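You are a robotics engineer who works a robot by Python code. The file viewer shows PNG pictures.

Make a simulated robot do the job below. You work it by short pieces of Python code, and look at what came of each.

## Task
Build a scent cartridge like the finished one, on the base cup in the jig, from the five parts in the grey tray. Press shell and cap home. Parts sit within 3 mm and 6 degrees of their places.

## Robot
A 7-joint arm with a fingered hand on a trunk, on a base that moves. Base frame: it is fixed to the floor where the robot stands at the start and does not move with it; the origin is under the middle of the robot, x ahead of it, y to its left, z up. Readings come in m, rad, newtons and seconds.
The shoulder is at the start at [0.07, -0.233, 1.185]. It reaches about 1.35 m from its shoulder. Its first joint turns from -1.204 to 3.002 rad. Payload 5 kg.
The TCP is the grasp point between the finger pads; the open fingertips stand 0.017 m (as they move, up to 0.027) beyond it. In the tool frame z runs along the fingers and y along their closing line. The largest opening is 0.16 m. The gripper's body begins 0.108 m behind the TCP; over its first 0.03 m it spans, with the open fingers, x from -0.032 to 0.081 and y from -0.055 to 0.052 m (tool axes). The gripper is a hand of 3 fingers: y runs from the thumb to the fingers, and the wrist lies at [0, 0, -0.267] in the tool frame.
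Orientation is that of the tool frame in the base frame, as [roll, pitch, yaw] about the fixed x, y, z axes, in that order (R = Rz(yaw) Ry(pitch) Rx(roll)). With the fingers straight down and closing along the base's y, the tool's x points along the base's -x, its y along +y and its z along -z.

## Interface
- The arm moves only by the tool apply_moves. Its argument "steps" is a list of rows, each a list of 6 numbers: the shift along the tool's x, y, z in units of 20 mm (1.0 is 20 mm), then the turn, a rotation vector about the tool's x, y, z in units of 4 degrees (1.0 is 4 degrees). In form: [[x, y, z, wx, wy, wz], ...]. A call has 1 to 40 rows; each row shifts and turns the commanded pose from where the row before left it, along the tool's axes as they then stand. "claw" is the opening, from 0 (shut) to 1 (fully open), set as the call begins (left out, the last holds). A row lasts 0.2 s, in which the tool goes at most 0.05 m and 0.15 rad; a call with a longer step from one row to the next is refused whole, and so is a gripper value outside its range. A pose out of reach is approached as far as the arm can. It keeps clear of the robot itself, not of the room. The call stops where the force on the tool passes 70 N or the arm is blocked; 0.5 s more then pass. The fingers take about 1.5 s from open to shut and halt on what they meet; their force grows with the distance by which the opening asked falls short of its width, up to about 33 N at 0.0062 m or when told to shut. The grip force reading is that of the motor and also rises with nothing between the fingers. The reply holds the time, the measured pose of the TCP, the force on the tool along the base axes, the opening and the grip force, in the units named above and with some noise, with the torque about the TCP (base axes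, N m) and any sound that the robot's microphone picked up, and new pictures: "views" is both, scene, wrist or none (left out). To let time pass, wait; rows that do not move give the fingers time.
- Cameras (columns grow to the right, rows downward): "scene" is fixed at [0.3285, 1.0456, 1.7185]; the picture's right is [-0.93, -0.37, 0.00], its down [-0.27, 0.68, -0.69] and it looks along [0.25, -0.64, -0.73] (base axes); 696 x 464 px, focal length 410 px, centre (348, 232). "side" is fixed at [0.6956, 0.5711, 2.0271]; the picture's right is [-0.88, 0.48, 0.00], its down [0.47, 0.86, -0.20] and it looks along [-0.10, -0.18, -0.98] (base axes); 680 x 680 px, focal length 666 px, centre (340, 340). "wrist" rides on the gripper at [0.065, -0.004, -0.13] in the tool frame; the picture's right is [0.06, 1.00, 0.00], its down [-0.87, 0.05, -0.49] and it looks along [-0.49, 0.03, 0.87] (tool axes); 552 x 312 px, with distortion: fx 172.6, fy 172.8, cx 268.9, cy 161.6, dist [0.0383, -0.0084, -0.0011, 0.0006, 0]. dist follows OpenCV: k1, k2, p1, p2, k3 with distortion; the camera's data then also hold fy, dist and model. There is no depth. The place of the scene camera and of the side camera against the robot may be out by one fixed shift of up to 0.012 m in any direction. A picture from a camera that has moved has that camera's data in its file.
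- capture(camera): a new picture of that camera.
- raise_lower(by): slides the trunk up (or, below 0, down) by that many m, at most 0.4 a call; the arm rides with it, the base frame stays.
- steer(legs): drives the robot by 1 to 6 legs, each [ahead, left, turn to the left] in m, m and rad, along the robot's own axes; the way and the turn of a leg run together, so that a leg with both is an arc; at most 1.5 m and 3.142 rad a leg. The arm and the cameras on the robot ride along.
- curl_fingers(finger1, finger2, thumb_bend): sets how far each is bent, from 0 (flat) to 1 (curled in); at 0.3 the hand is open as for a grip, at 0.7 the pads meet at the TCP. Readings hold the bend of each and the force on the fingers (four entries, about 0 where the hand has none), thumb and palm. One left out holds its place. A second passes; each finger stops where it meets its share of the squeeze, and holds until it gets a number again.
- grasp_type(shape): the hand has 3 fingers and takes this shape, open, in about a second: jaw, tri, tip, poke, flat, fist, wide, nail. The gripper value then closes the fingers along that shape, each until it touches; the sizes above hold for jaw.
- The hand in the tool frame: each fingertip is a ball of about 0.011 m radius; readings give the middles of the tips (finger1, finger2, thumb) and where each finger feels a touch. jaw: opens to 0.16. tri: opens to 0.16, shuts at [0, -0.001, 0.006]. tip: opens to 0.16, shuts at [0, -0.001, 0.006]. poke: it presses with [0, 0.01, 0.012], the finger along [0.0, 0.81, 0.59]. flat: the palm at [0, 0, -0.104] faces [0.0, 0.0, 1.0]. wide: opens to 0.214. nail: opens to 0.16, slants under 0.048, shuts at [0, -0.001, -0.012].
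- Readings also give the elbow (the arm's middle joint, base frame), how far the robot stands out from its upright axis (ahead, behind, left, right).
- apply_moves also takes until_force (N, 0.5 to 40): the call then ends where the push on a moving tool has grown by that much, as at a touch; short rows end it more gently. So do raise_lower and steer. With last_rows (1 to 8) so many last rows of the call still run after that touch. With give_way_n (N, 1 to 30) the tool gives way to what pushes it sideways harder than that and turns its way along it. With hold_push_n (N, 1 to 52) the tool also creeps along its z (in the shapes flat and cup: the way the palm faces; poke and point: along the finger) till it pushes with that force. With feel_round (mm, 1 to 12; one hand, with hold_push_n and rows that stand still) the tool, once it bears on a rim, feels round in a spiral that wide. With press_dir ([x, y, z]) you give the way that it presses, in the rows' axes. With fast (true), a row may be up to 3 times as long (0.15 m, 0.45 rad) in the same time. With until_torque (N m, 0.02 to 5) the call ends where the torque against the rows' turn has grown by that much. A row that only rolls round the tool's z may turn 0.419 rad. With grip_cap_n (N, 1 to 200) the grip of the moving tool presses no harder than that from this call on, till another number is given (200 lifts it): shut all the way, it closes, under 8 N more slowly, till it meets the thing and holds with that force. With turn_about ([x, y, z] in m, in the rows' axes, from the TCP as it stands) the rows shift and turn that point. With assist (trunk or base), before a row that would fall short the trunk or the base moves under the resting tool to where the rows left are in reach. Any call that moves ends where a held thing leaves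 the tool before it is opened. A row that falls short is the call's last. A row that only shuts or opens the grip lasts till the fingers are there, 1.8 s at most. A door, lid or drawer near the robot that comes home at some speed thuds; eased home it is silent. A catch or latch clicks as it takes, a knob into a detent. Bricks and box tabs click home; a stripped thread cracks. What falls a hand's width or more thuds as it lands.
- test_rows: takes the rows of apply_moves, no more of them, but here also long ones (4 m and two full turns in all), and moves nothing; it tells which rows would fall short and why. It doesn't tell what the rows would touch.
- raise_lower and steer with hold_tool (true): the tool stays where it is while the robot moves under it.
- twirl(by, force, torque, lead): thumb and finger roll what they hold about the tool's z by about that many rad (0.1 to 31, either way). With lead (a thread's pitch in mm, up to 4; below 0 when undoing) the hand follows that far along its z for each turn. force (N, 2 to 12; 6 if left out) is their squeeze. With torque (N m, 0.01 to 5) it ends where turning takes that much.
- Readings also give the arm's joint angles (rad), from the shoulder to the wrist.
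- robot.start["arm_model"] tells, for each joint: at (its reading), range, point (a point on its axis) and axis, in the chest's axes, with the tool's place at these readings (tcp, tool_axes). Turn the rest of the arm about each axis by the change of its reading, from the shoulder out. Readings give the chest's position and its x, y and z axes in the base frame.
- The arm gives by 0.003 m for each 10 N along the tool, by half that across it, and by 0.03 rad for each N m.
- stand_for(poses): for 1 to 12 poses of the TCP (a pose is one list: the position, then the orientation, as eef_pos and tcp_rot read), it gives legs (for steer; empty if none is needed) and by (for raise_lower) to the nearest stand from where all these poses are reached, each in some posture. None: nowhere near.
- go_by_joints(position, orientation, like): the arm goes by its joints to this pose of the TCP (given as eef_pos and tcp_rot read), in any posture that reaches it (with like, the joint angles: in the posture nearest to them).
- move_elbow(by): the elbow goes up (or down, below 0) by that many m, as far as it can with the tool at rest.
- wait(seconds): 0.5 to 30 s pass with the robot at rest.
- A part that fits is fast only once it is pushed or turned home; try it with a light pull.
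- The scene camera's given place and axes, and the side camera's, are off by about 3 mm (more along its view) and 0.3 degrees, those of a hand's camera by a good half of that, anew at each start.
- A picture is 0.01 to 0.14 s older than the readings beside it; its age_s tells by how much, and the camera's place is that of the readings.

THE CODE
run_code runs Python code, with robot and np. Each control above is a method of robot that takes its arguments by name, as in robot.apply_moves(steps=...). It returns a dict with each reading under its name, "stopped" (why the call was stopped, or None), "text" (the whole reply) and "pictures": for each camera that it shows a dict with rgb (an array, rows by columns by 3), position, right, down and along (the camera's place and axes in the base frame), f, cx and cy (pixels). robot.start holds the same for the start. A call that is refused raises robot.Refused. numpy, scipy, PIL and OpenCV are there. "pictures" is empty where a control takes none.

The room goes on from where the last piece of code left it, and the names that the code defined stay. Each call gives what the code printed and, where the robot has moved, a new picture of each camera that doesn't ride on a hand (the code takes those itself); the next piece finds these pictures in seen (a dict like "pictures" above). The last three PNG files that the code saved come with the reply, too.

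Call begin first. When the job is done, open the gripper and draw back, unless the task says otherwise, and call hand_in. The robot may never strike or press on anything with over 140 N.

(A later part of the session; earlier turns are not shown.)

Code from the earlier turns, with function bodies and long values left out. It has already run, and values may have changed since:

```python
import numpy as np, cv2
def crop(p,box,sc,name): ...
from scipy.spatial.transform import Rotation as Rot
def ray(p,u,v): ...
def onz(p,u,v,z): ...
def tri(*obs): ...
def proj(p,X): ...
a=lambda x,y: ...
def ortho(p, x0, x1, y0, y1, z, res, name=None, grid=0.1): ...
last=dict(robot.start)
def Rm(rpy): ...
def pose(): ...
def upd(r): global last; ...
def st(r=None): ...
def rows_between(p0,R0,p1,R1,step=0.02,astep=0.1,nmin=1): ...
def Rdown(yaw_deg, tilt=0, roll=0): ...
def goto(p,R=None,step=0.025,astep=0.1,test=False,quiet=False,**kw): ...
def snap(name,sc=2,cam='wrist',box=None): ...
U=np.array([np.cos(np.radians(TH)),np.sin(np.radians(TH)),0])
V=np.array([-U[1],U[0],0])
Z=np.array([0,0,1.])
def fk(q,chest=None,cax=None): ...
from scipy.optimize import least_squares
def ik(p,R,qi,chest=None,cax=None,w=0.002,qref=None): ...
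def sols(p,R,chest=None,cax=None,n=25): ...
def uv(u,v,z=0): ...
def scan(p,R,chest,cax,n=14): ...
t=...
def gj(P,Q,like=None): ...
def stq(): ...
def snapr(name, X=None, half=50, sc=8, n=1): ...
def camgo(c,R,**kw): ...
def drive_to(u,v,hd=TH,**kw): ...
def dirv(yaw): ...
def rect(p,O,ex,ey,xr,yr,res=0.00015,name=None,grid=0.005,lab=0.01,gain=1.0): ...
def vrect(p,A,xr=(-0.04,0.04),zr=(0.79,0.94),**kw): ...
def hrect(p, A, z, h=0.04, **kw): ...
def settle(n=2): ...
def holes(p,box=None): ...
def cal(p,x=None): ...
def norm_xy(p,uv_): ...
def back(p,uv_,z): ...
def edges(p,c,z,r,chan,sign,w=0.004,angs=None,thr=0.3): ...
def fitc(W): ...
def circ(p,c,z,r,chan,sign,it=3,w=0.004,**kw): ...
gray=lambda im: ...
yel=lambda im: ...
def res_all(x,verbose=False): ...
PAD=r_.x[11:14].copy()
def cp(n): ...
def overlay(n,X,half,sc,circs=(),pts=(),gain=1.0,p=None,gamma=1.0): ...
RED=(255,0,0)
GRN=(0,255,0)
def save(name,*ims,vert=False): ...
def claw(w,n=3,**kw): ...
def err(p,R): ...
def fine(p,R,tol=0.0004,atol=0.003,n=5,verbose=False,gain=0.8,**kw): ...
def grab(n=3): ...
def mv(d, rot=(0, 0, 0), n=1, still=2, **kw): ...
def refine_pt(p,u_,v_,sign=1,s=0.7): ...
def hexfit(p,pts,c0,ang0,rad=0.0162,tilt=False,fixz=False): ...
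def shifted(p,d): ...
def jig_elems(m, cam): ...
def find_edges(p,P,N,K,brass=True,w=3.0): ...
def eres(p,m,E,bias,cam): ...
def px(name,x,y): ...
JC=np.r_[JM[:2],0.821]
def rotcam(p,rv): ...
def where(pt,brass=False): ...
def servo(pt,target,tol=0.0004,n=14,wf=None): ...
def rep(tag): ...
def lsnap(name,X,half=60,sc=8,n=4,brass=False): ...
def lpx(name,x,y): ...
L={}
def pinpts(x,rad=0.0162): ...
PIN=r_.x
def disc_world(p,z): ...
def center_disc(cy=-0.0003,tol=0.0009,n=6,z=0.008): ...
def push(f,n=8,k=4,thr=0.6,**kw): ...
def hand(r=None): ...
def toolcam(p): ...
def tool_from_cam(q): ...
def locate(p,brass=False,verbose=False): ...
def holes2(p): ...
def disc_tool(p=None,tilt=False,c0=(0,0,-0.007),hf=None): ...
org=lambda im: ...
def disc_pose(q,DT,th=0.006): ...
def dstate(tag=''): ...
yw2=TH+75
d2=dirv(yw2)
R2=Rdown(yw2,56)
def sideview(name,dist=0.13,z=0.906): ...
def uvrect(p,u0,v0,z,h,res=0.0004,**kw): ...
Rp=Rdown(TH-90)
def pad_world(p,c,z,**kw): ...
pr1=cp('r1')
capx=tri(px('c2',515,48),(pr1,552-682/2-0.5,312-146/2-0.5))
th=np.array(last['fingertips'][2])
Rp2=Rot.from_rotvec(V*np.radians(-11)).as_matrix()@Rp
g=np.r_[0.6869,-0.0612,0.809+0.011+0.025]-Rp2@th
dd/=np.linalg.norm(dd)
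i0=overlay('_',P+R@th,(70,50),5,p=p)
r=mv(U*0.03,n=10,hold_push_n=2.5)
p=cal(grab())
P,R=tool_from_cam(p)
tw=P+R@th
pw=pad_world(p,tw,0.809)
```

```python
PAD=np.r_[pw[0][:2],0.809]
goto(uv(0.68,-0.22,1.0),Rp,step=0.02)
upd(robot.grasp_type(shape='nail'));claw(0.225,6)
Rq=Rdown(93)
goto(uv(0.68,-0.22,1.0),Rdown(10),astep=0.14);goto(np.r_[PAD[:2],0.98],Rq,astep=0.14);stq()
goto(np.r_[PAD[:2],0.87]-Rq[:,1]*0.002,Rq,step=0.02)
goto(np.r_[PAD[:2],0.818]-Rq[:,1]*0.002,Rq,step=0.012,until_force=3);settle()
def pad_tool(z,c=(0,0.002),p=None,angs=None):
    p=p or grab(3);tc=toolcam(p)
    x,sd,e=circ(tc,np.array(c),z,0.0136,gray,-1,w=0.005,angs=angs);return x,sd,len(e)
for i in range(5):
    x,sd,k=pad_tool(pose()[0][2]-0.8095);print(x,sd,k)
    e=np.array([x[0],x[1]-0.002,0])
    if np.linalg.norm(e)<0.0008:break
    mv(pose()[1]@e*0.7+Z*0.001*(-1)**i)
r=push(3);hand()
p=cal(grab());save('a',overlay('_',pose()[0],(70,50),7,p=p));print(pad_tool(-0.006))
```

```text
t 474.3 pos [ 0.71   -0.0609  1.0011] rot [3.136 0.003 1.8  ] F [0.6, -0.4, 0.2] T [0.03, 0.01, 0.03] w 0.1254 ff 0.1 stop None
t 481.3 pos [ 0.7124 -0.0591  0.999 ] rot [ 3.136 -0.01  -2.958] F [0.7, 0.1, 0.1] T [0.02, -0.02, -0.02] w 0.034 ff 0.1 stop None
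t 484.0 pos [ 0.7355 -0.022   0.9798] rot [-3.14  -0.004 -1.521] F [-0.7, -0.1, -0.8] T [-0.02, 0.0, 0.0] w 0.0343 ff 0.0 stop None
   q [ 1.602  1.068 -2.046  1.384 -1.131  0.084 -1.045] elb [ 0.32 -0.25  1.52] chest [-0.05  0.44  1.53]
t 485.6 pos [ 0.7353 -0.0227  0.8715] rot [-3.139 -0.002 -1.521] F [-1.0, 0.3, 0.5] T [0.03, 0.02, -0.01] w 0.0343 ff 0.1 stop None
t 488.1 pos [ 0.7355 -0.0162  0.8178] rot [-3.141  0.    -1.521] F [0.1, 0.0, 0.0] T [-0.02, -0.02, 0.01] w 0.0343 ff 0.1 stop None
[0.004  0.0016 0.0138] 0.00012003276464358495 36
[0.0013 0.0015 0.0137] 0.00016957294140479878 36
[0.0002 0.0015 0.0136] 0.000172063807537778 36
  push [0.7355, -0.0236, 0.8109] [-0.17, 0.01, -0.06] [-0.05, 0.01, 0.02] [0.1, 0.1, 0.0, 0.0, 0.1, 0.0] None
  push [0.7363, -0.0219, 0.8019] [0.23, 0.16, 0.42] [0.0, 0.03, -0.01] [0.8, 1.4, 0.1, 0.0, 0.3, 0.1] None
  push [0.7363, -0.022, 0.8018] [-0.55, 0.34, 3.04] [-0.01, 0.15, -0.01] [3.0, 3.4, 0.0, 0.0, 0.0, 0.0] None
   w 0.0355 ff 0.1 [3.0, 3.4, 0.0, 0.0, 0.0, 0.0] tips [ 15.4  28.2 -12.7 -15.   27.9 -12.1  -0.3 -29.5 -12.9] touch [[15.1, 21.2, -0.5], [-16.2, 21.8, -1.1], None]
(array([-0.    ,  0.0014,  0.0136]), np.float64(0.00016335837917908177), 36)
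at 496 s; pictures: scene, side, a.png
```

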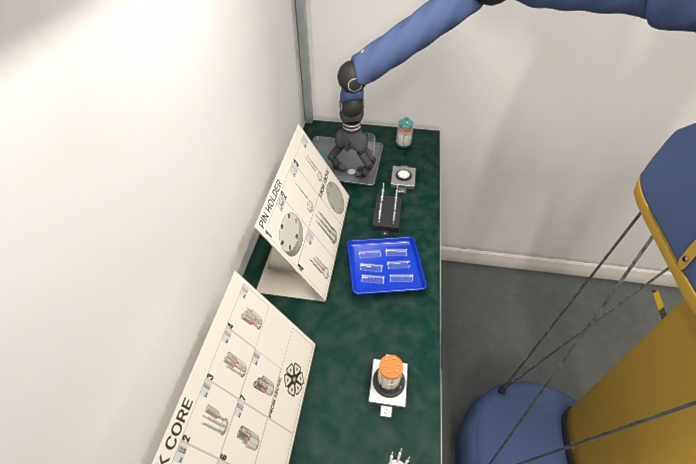

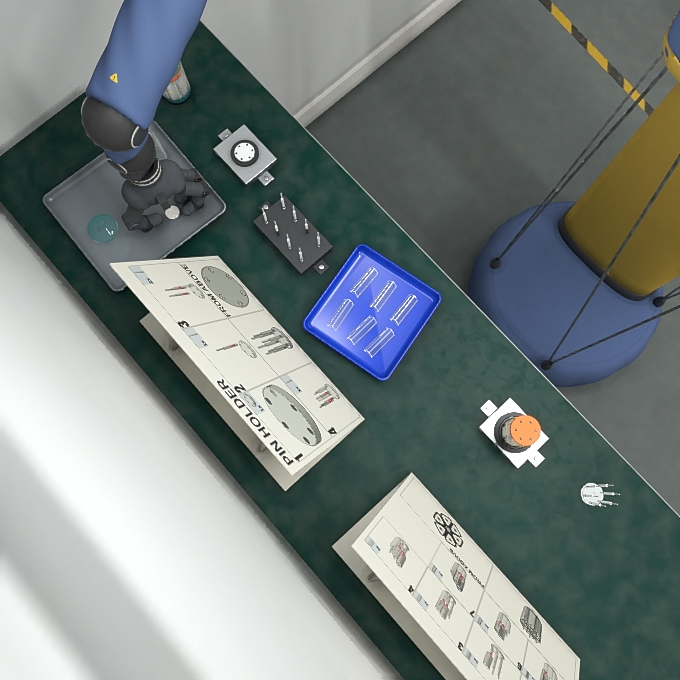

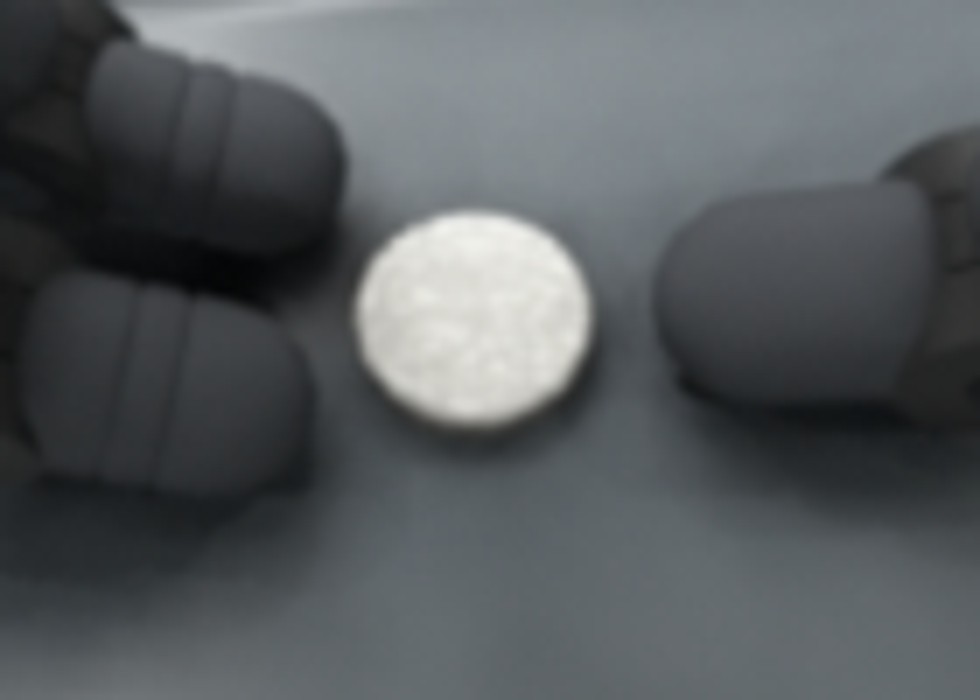

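```python
r=upd(robot.apply_moves(steps=[[0]*6]*8,claw=0.0,grip_cap_n=5,hold_push_n=3));hand();print(r['mean force'])
p=cal(grab());i0=overlay('_',pose()[0],(50,40),7,p=p)
r=mv((0,0,0.016),n=3);st();hand()
upd(robot.wait(seconds=2));hand()
p=cal(grab());save('a',i0,overlay('_',pose()[0],(50,40),7,p=p))
```

```text
w 0.0151 ff 5.1 [4.0, 2.6, 0.1, 0.0, 4.3, 0.0] tips [ 15.2  16.2 -11.9 -14.8  16.1 -12.6   0.  -21.7 -14. ] touch [[11.2, 12.3, -5.7], [-9.1, 10.0, -5.9], [-0.3, -13.5, -7.0]]
[0.03, -0.02, 2.62]
t 498.5 pos [ 0.736  -0.0215  0.8179] rot [-3.139  0.    -1.521] F [-0.1, -0.6, -0.2] T [0.02, 0.02, 0.01] w 0.013 ff 5.3 stop None
   w 0.013 ff 5.3 [2.7, 2.6, 0.0, 0.0, 3.9, 0.0] tips [ 15.2  14.8 -12.6 -14.5  14.4 -11.1   0.  -20.5 -12. ] touch [[9.6, 9.0, -6.2], [-9.2, 9.7, -6.9], [-0.9, -12.7, -3.4]]
   w 0.013 ff 5.2 [2.6, 2.6, 0.0, 0.1, 3.9, 0.0] tips [ 15.2  14.8 -12.6 -14.5  14.4 -11.1   0.  -20.5 -12. ] touch [[8.7, 9.4, -5.8], [-9.5, 9.4, -7.0], [-0.9, -12.6, -2.7]]
at 501 s; pictures: scene, side, a.png
```

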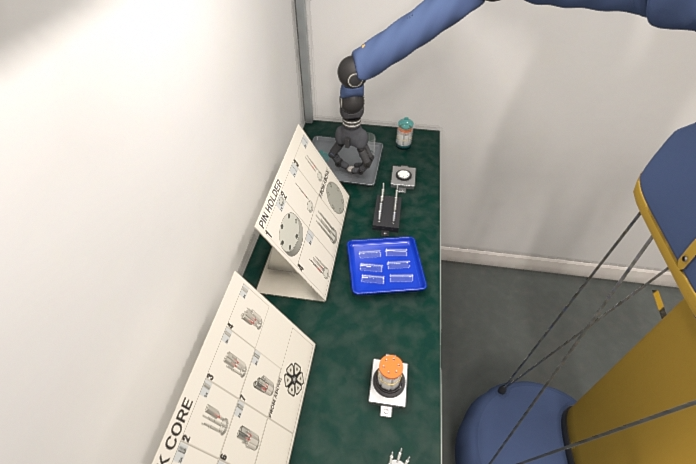

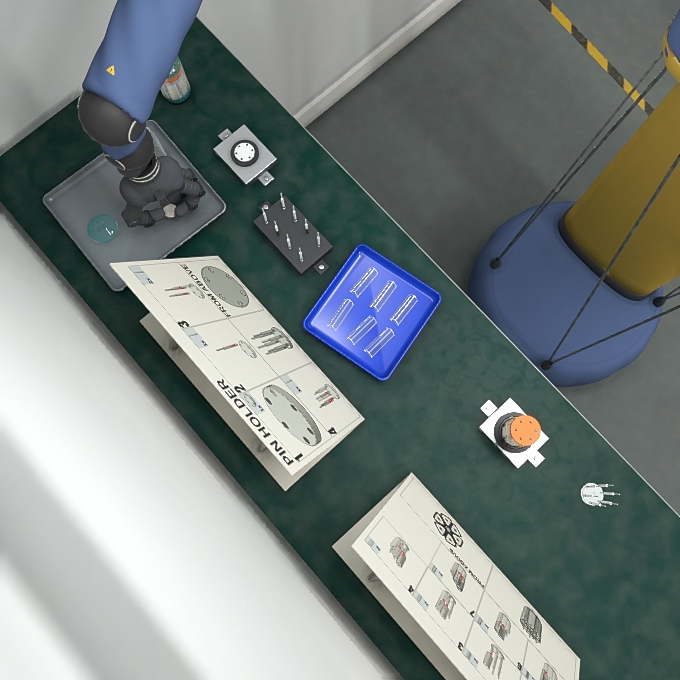

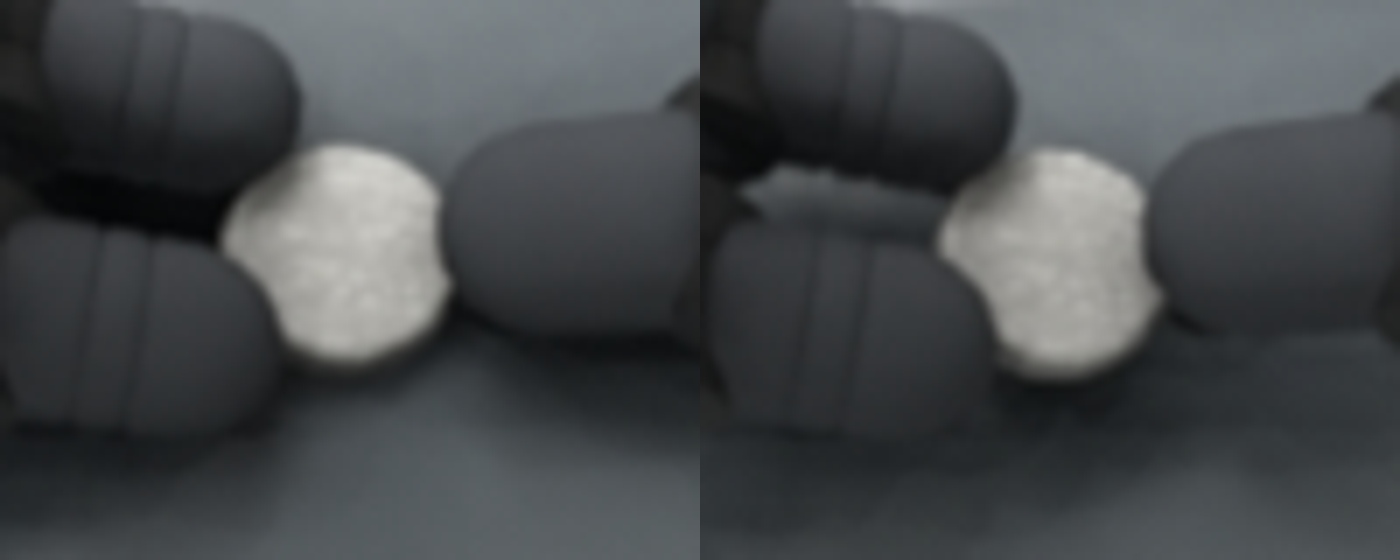

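```python
goto(np.r_[pose()[0][:2],0.96],Rq,step=0.012);hand()
Rq2=Rdown(87.5)
goto(uv(0.56,-0.1,0.96),Rq2,step=0.015)
r=goto(np.r_[JC[:2],0.95]-V*0.16,Rq2,step=0.02);stq();settle();hand()
p=grab(6);tc=toolcam(p)
for z in (-0.008,-0.006,-0.004):
    print(z,circ(tc,np.array([0.0,0.0]),z,0.0136,gray,-1,w=0.004,angs=list(range(-55,16,5))+list(range(165,236,5))+[85,90,95])[:2])
rect(tc,np.array([0,0,-0.006]),np.array([0,-1.,0]),np.array([-1.,0,0]),(-0.025,0.025),(-0.025,0.025),res=0.00007,name='a',grid=0.002);
```

```text
t 503.4 pos [ 0.7363 -0.022   0.9577] rot [ 3.136  0.004 -1.516] F [0.0, 0.5, 0.1] T [0.03, 0.01, -0.02] w 0.013 ff 5.2 stop None
   w 0.013 ff 5.2 [3.1, 2.7, 0.0, 0.0, 4.4, 0.0] tips [ 15.2  14.8 -12.6 -15.3  15.7 -12.    0.  -20.5 -12. ] touch [[8.7, 8.9, -6.2], [-9.3, 10.4, -5.9], [-1.0, -12.2, -2.3]]
t 506.3 pos [0.5668 0.0277 0.9607] rot [-3.141  0.001 -1.613] F [0.4, -0.8, 0.3] T [0.03, -0.02, -0.01] w 0.013 ff 5.4 stop None
t 512.4 pos [0.4173 0.5041 0.9494] rot [ 3.14   0.001 -1.613] F [0.0, 0.5, -0.2] T [0.0, 0.0, -0.02] w 0.0126 ff 5.1 stop None
   q [ 1.497  0.48  -1.95   2.056 -1.232 -0.255  0.262] elb [0.53 0.   1.46] chest [-0.05  0.45  1.51]
   w 0.0126 ff 5.2 [2.2, 3.3, 0.0, 0.1, 3.9, 0.0] tips [ 15.   15.3 -11.4 -15.2  15.7 -10.5   0.  -20.5 -12. ] touch [[9.0, 10.3, -5.4], [-9.3, 10.0, -4.7], [-0.7, -13.8, -2.6]]
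-0.008 (array([0.0025, 0.0002, 0.0146]), np.float64(0.00042922830290420576))
-0.006 (array([0.0014, 0.0003, 0.0148]), np.float64(0.00043635060205281354))
-0.004 (array([0.0004, 0.0004, 0.0151]), np.float64(0.00044341124686227455))
at 514 s; pictures: scene, side, a.png
```

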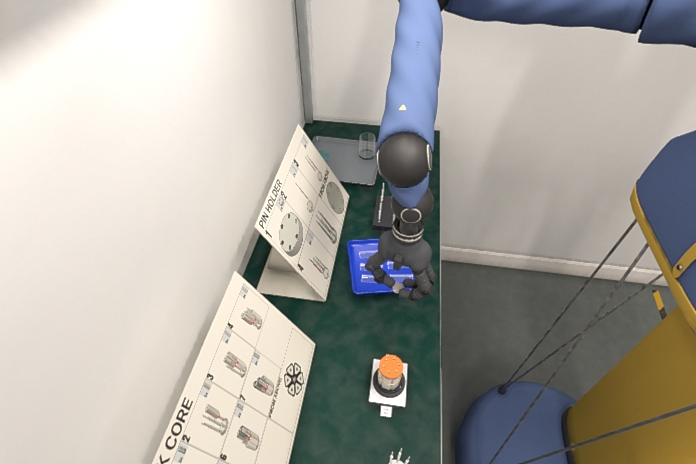

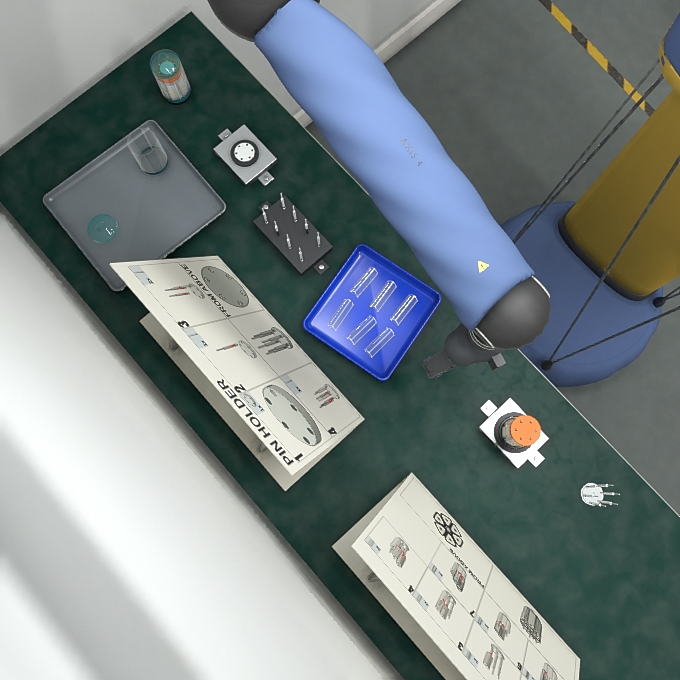

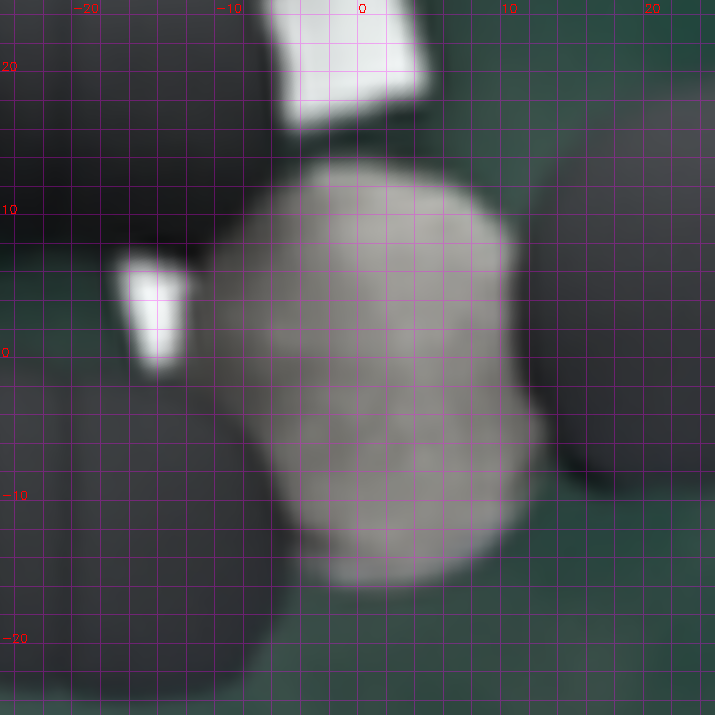

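```python
padb=np.array([0.0,-0.0004,-0.001])
q=L['d1'];dc=circ(q,PIN[:2],0.8945,0.0255,org,-1,angs=range(0,180,6));print(dc[:2],PIN[:3])
ob=np.array([refine_pt(q,*x) for x in proj(q,pinpts(PIN))]);x,sd=hexfit(q,ob,PIN[:3],PIN[3],fixz=True);print(x,sd)
goto(np.r_[PIN[:2],0.93],Rq2,step=0.015);settle()
W,q=where(padb);print(W)
mv(np.r_[PIN[:2]-W[:2],0.905-W[2]],n=4)
tgt=np.r_[(PIN[:2]+x[:2])/2,0.9]
W,q=servo(padb,tgt,tol=0.0005,n=8);hand()
save('a',overlay('_',W,(60,60),7,p=q,pts=[(pinpts(PIN),GRN)],circs=[(W,W[2]+0.005,0.0135,RED)]))
```

```text
(array([0.3798, 0.6593, 0.0255]), np.float64(7.908166682721371e-05)) [0.3795 0.6594 0.8998]
[0.38   0.6589 0.8998 0.4816 0.     0.     0.0162] 0.15865562784275883
t 516.3 pos [0.3756 0.6611 0.9279] rot [ 3.14   0.001 -1.613] F [0.1, 0.3, -0.7] T [0.01, -0.03, -0.01] w 0.0125 ff 4.7 stop None
[0.3771 0.6594 0.9299]
  at [0.3806 0.66   0.9066] err [-0.84 -0.83] n 70 0.09
  at [0.381  0.659  0.9079] err [-1.26  0.18] n 70 0.08
  at [0.3798 0.659  0.9058] err [-0.05  0.12] n 69 0.09
   w 0.0126 ff 4.9 [2.4, 4.3, 0.0, 0.0, 4.7, 0.0] tips [ 14.4  15.3 -10.6 -15.5  14.3 -11.4   0.  -20.5 -12. ] touch [[8.9, 9.6, -6.0], [-9.3, 10.1, -6.5], [-1.1, -13.3, -2.5]]
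at 520 s; pictures: scene, side, a.png
```

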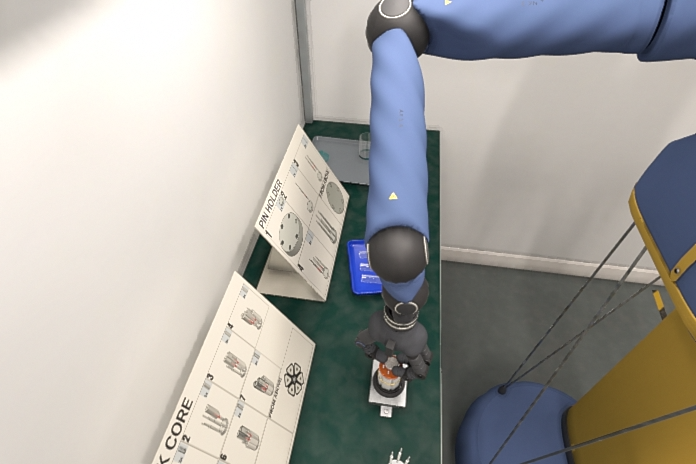

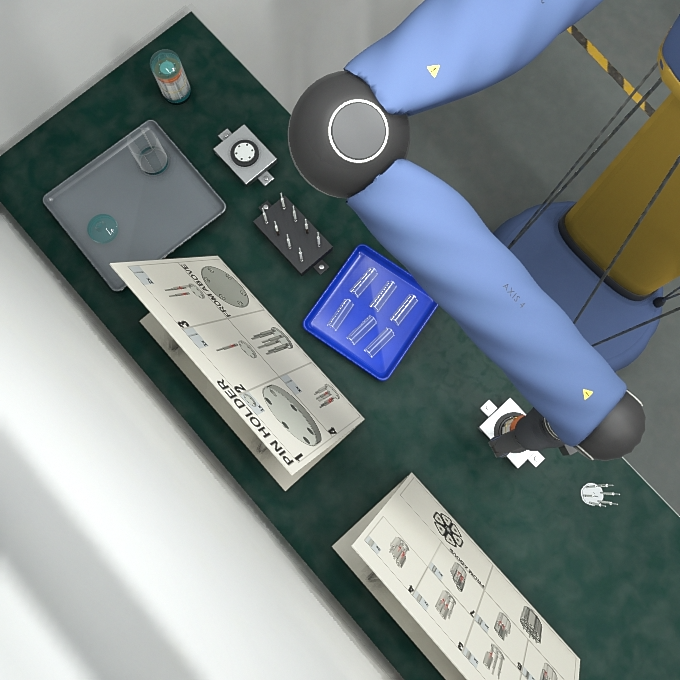

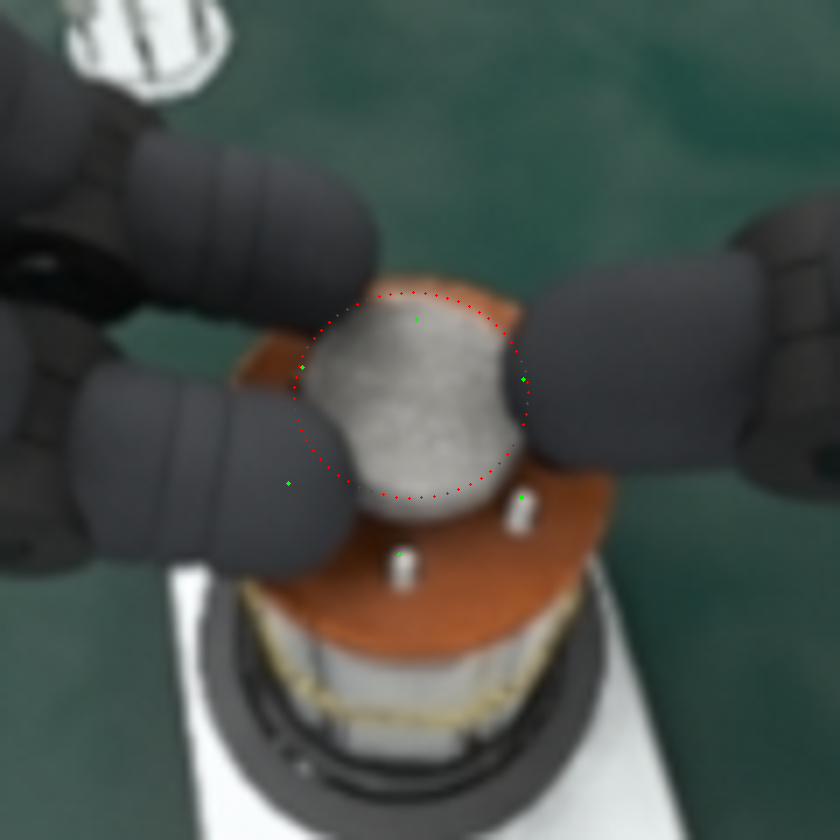

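```python
for i in range(9):
    e=tgt-W
    r=mv(np.r_[e[:2]*0.5,-0.0015],still=5);W,q=where(padb);print(((W-tgt)*1000).round(2),r['mean force'],r['finger forces'],r['stopped'])
    if r['mean force'][2]>0.6 or r['stopped'] or W[2]<0.8955:break
hand()
save('a',overlay('_',W,(60,60),7,p=q,pts=[(pinpts(PIN),GRN)],circs=[(W,W[2]+0.005,0.0135,RED)]))
```

```text
[0.9  0.19 4.67] [0.06, -0.2, -0.24] [2.5, 4.2, 0.0, 0.0, 4.7, 0.0] None
[0.84 0.02 2.77] [-0.32, 0.0, 0.05] [2.6, 4.2, 0.1, 0.0, 4.7, 0.0] None
[-0.59  0.58  1.67] [0.0, -0.15, 0.03] [2.5, 4.2, 0.1, 0.1, 4.7, 0.0] None
[-1.33  0.2   0.87] [-0.13, -0.23, 1.55] [4.1, 4.4, 0.0, 0.0, 5.3, 0.0] None
   w 0.0127 ff 4.9 [4.1, 4.4, 0.0, 0.0, 5.3, 0.0] tips [ 14.7  14.8 -11.9 -15.5  14.3 -11.4   0.  -20.5 -12. ] touch [[9.3, 9.8, -5.0], [-9.2, 9.3, -6.0], [-2.3, -12.8, -1.8]]
at 525 s; pictures: scene, side, a.png
```

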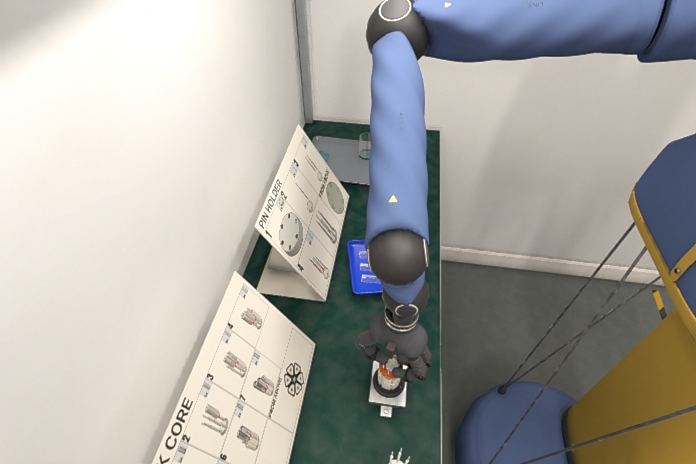

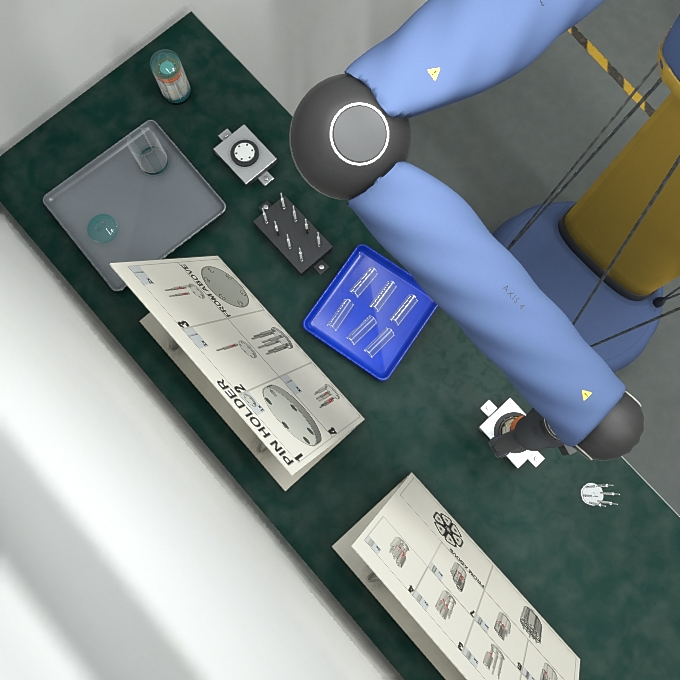

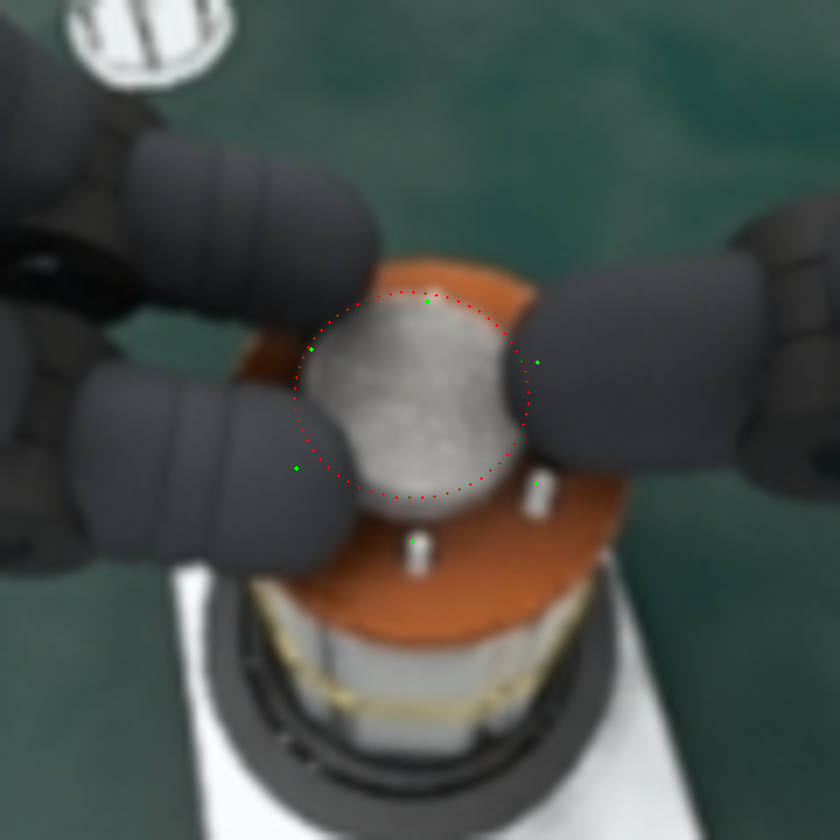

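```python
tgt=np.array([0.3799,0.6591,0.9]);padb=np.array([0.0003,-0.0006,-0.001])
mv((0.0008,0,0.001),still=4)
for i in range(14):
    W,q=where(padb);e=tgt+Z*0.0014-W;print(((W-tgt)*1000).round(2),last['mean force'])
    if np.linalg.norm(e[:2])<0.0006 and e[2]>-0.0007 and last['mean force'][2]<1.0:break
    d=e*0.6
    if np.linalg.norm(d)<0.001: d=d*0.001/np.linalg.norm(d)
    mv(d,still=4)
hand()
save('a',overlay('_',W,(60,60),7,p=q,pts=[(pinpts(PIN),GRN)],circs=[(W,W[2]+0.005,0.0135,RED)]))
```

```text
[-0.21 -0.87  1.7 ] [0.1, 0.24, 0.15]
[ 0.04 -0.2   1.06] [-0.04, -0.08, 0.3]
   w 0.0127 ff 5.0 [2.9, 4.4, 0.0, 0.0, 4.8, 0.1] tips [ 14.7  14.8 -11.9 -15.5  14.3 -11.4   0.  -20.5 -12. ] touch [[9.0, 9.2, -6.4], [-8.8, 9.6, -6.4], [-0.9, -12.3, -2.2]]
at 527 s; pictures: scene, side, a.png
```

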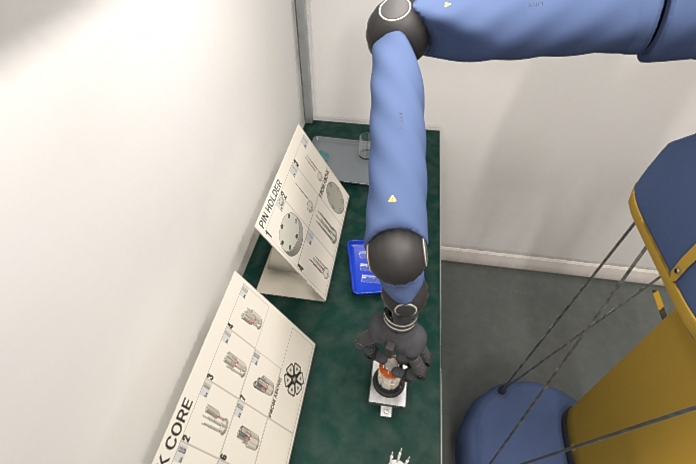

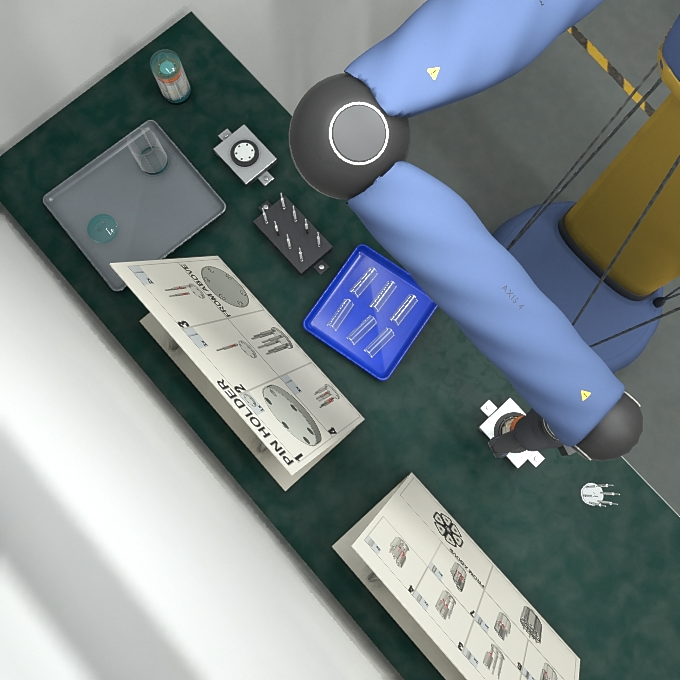

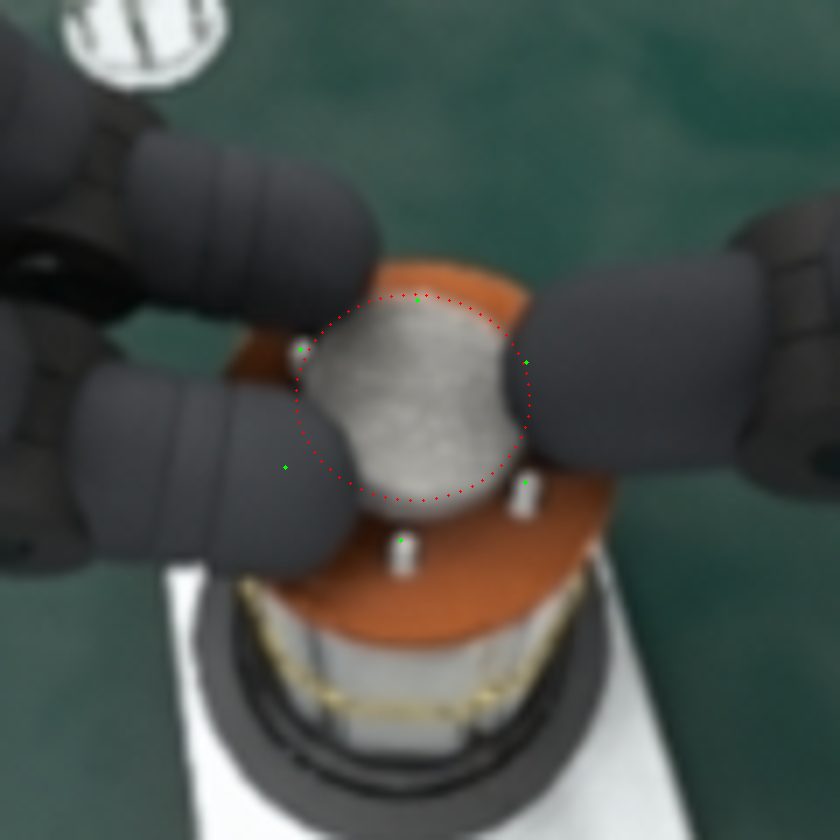

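```python
r=claw(0.15,6);hand();print(r['mean force'],r['text'].split('\n')[-3:])
q=locate(cal(grab()));i0=overlay('_',tgt,(50,50),7,p=q)
mv((0,0,0.03),n=4);claw(0.3,4)
lsnap('g0',tgt,50,7);q=L['g0']
pc=circ(q,tgt[:2],0.8995,0.0135,lambda im:im[...,2],-1);print(pc[:2],(pc[0][:2]-JC[:2])*1000)
save('a',i0,overlay('_',tgt,(50,50),7,p=q))
```

```text
w 0.024 ff 0.2 [0.2, 0.0, 0.0, 0.0, 0.0, 0.0] tips [ 13.9  21.8 -11.9 -14.9  21.3 -12.5   0.  -25.1 -12.2] touch []
[0.12, 0.0, 0.19] ['stands out: [0.71, 0.28, 0.28, 0.377]', 'chest position: [-0.1512, 0.4267, 1.5018]', 'chest axes: [[0.9707, 0.2404, -0.0048], [-0.2404, 0.9707, 0.0018], [0.005, -0.0006, 1.0]]']
g0 n 81 0.11 tcp [0.3799 0.6613 0.9294]
(array([0.3771, 0.6607, 0.0143]), np.float64(0.0006056161120232312)) [-1.6287  1.9314]
at 532 s; pictures: scene, side, g0.png, a.png
```

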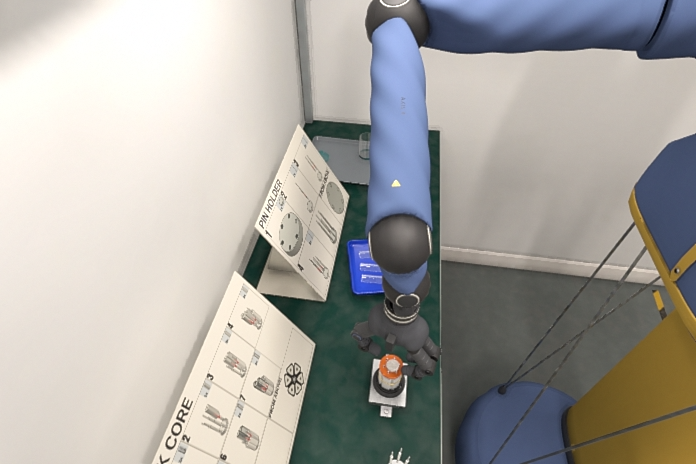

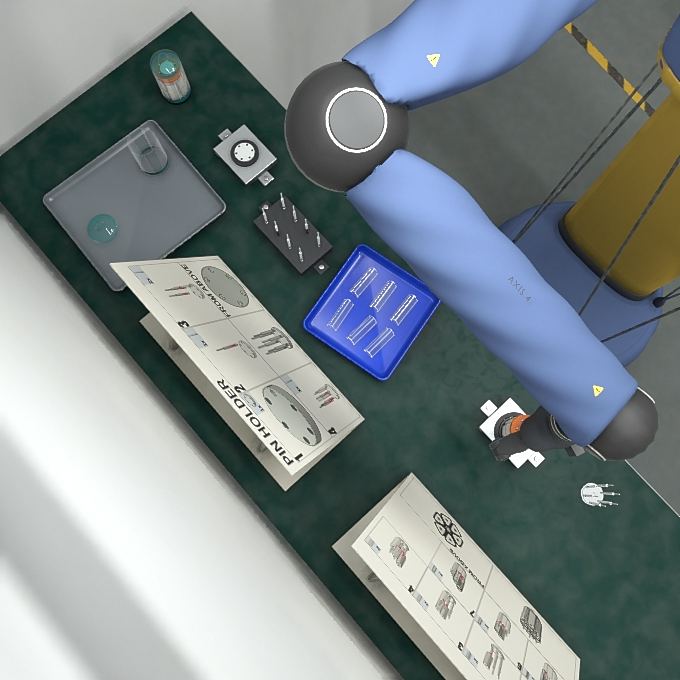

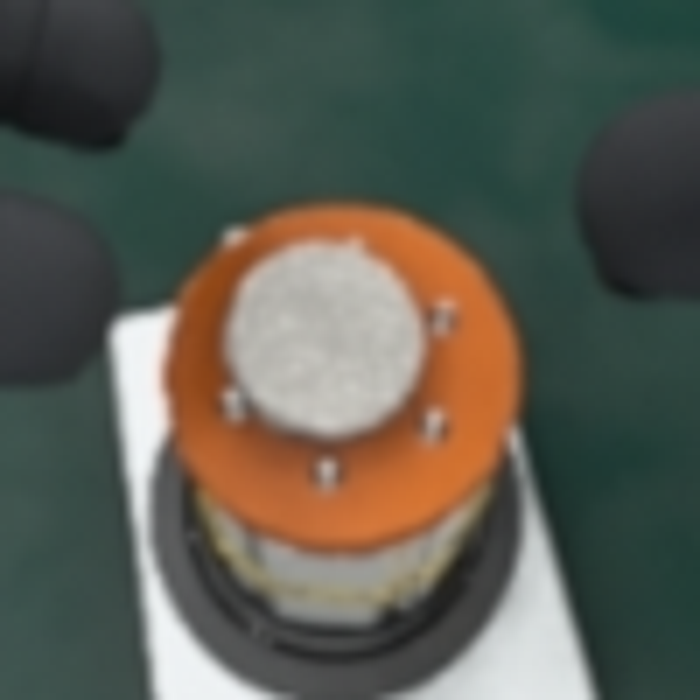

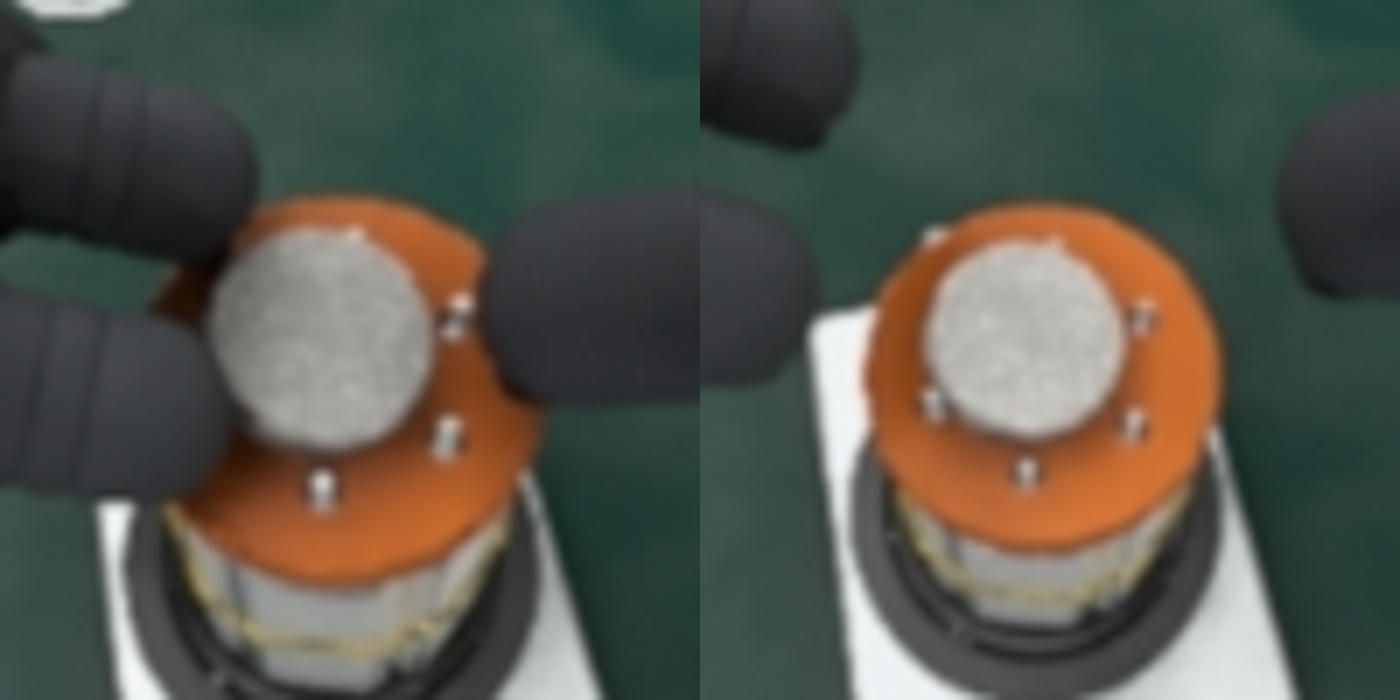

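```python
mv((0,0,0.04),n=3);upd(robot.grasp_type(shape='jaw'))
goto(np.r_[JC[:2],0.95],Rdown(0),astep=0.14)
goto(np.r_[JC[:2],0.885],Rdown(0),step=0.015,until_force=3);settle()
lsnap('g1',tgt,50,7)
goto(np.r_[JC[:2],1.0],Rdown(0),step=0.03);goto(np.r_[JC[:2],1.0]-V*0.03,Rdown(yw2),astep=0.14)
camgo(JC*[1,1,0]-d2*0.17+Z*1.03,Rdown(yw2,50))
p=sideview('s2',dist=0.115,z=0.912)
save('a',vrect(p,JC,zr=(0.87,0.92),res=0.0001))
camgo(JC*[1,1,0]-d2*0.18+Z*0.95,R2,quiet=True);camgo(JC*[1,1,0]-d2*0.17+Z*1.06,Rdown(yw2,45));
```

```text
t 536.7 pos [0.3796 0.6604 0.948 ] rot [ 3.14  -0.003 -3.142] F [-0.6, -0.1, 1.0] T [-0.01, -0.01, 0.02] w 0.16 ff 0.0 stop None
t 539.6 pos [0.3783 0.6571 0.8881] rot [3.136 0.003 3.136] F [0.1, 0.9, -0.1] T [-0.01, -0.01, 0.02] w 0.16 ff 0.1 stop None
g1 n 73 0.13 tcp [0.3794 0.6576 0.8873]
t 541.4 pos [0.379  0.6606 1.    ] rot [-3.141  0.001 -3.141] F [0.5, 0.3, 0.2] T [0.0, -0.03, 0.01] w 0.16 ff 0.0 stop None
t 544.1 pos [0.3847 0.6295 0.9984] rot [ 3.138  0.    -1.603] F [0.0, 0.2, -0.2] T [0.0, 0.01, -0.02] w 0.16 ff 0.0 stop None
t 546.4 pos [0.3743 0.6278 0.9974] rot [-3.133  0.868 -1.592] F [-0.6, 0.3, 0.0] T [0.02, 0.02, -0.02] w 0.16 ff 0.2 stop None
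t 550.9 pos [0.374  0.6856 0.8934] rot [ 3.132  0.981 -1.609] F [1.0, -0.5, -0.2] T [0.05, -0.01, -0.03] w 0.16 ff 0.0 stop None
   q [ 1.15   0.635 -2.047  1.974  0.042 -0.276 -0.522] elb [ 0.45 -0.08  1.3 ] chest [-0.05  0.45  1.51]
t 554.5 pos [0.3739 0.6273 1.0132] rot [ 3.141  0.784 -1.607] F [1.4, 0.1, 1.0] T [0.02, 0.01, 0.02] w 0.16 ff 0.0 stop None
at 555 s; pictures: scene, side, g1.png, a.png
```

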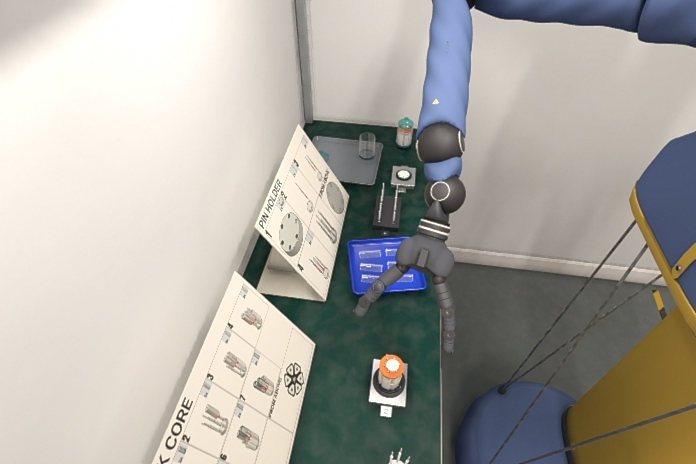

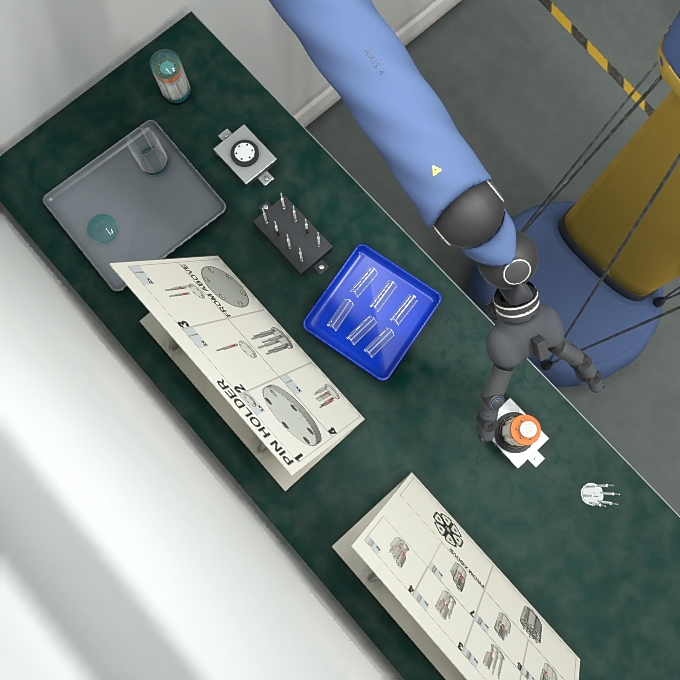

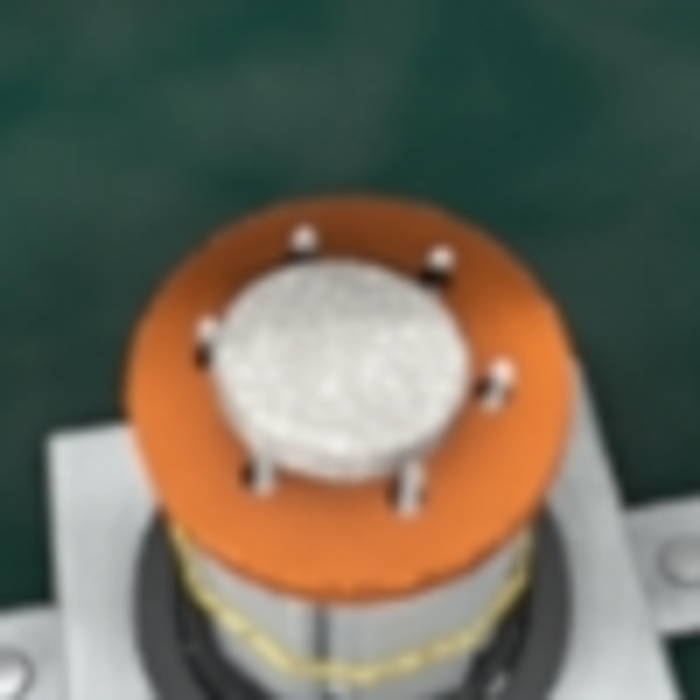

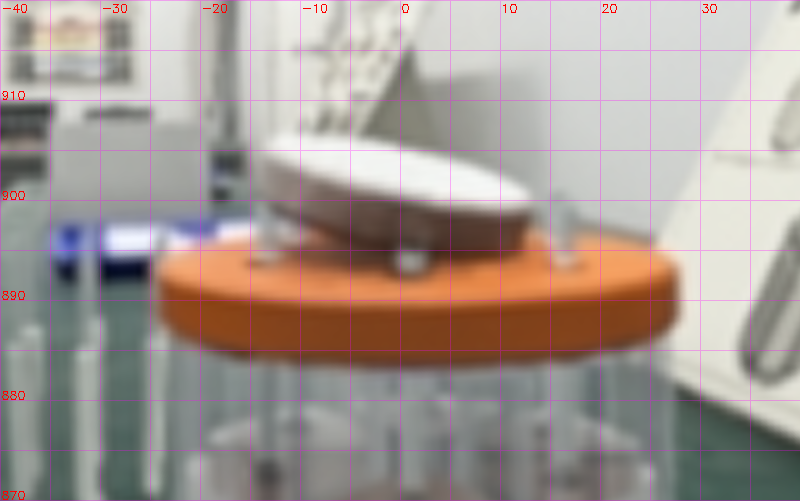

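```python
blue=lambda im:im[...,2]
E0=edges(L['g0'],[0.3771,0.6607],0.8995,0.0140,blue,-1,w=0.003);E1=edges(L['g1'],[0.3790,0.6607],0.902,0.0136,blue,-1,w=0.003,angs=[a for a in range(-110,115,10) if min(abs(a-b) for b in (-92,88))>12])
def pr(x):
    n=np.array([x[3],x[4],1.]);out=[]
    for q,E in ((L['g0'],E0),(L['g1'],E1)):
        nn=norm_xy(q,E);d=nn[:,:1]*q['right']+nn[:,1:]*q['down']+q['along'];tt=((x[:3]-q['position'])@n)/(d@n)
        out.append(np.linalg.norm(q['position']+d*tt[:,None]-x[:3],axis=1)-x[5])
    return np.concatenate(out+[[(x[3]-0.2)*0.003,(x[4]+0.08)*0.003]])/0.0002
r_=least_squares(pr,[0.378,0.66,0.902,0.2,-0.1,0.0136],loss='soft_l1',x_scale=[1e-3]*3+[.1,.1,1e-3]);print(r_.x,(r_.x[:2]-JC[:2])*1000)
PADJ=r_.x.copy()
for n in ('g0','g1'):
    q=L[n];a0=90 if n=='g0' else 0
    dc=circ(q,PIN[:2],0.8945,0.0255,org,-1,angs=range(a0-90,a0+91,6));print(n,(dc[0][:2]-JC[:2])*1000,dc[0][2])
save('a',hrect(L['g0'],JC,0.902,h=0.03,res=0.0001,grid=0.002),hrect(L['g1'],JC,0.902,h=0.03,res=0.0001,grid=0.002))
```

```text
[ 0.3774  0.6594  0.9022  0.1548 -0.0898  0.0139] [-1.3854  0.6024]
g0 [0.8341 0.1054] 0.025422597455194876
g1 [ 0.006  -0.2924] 0.025552989948265117
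at 555 s; pictures: a.png
```

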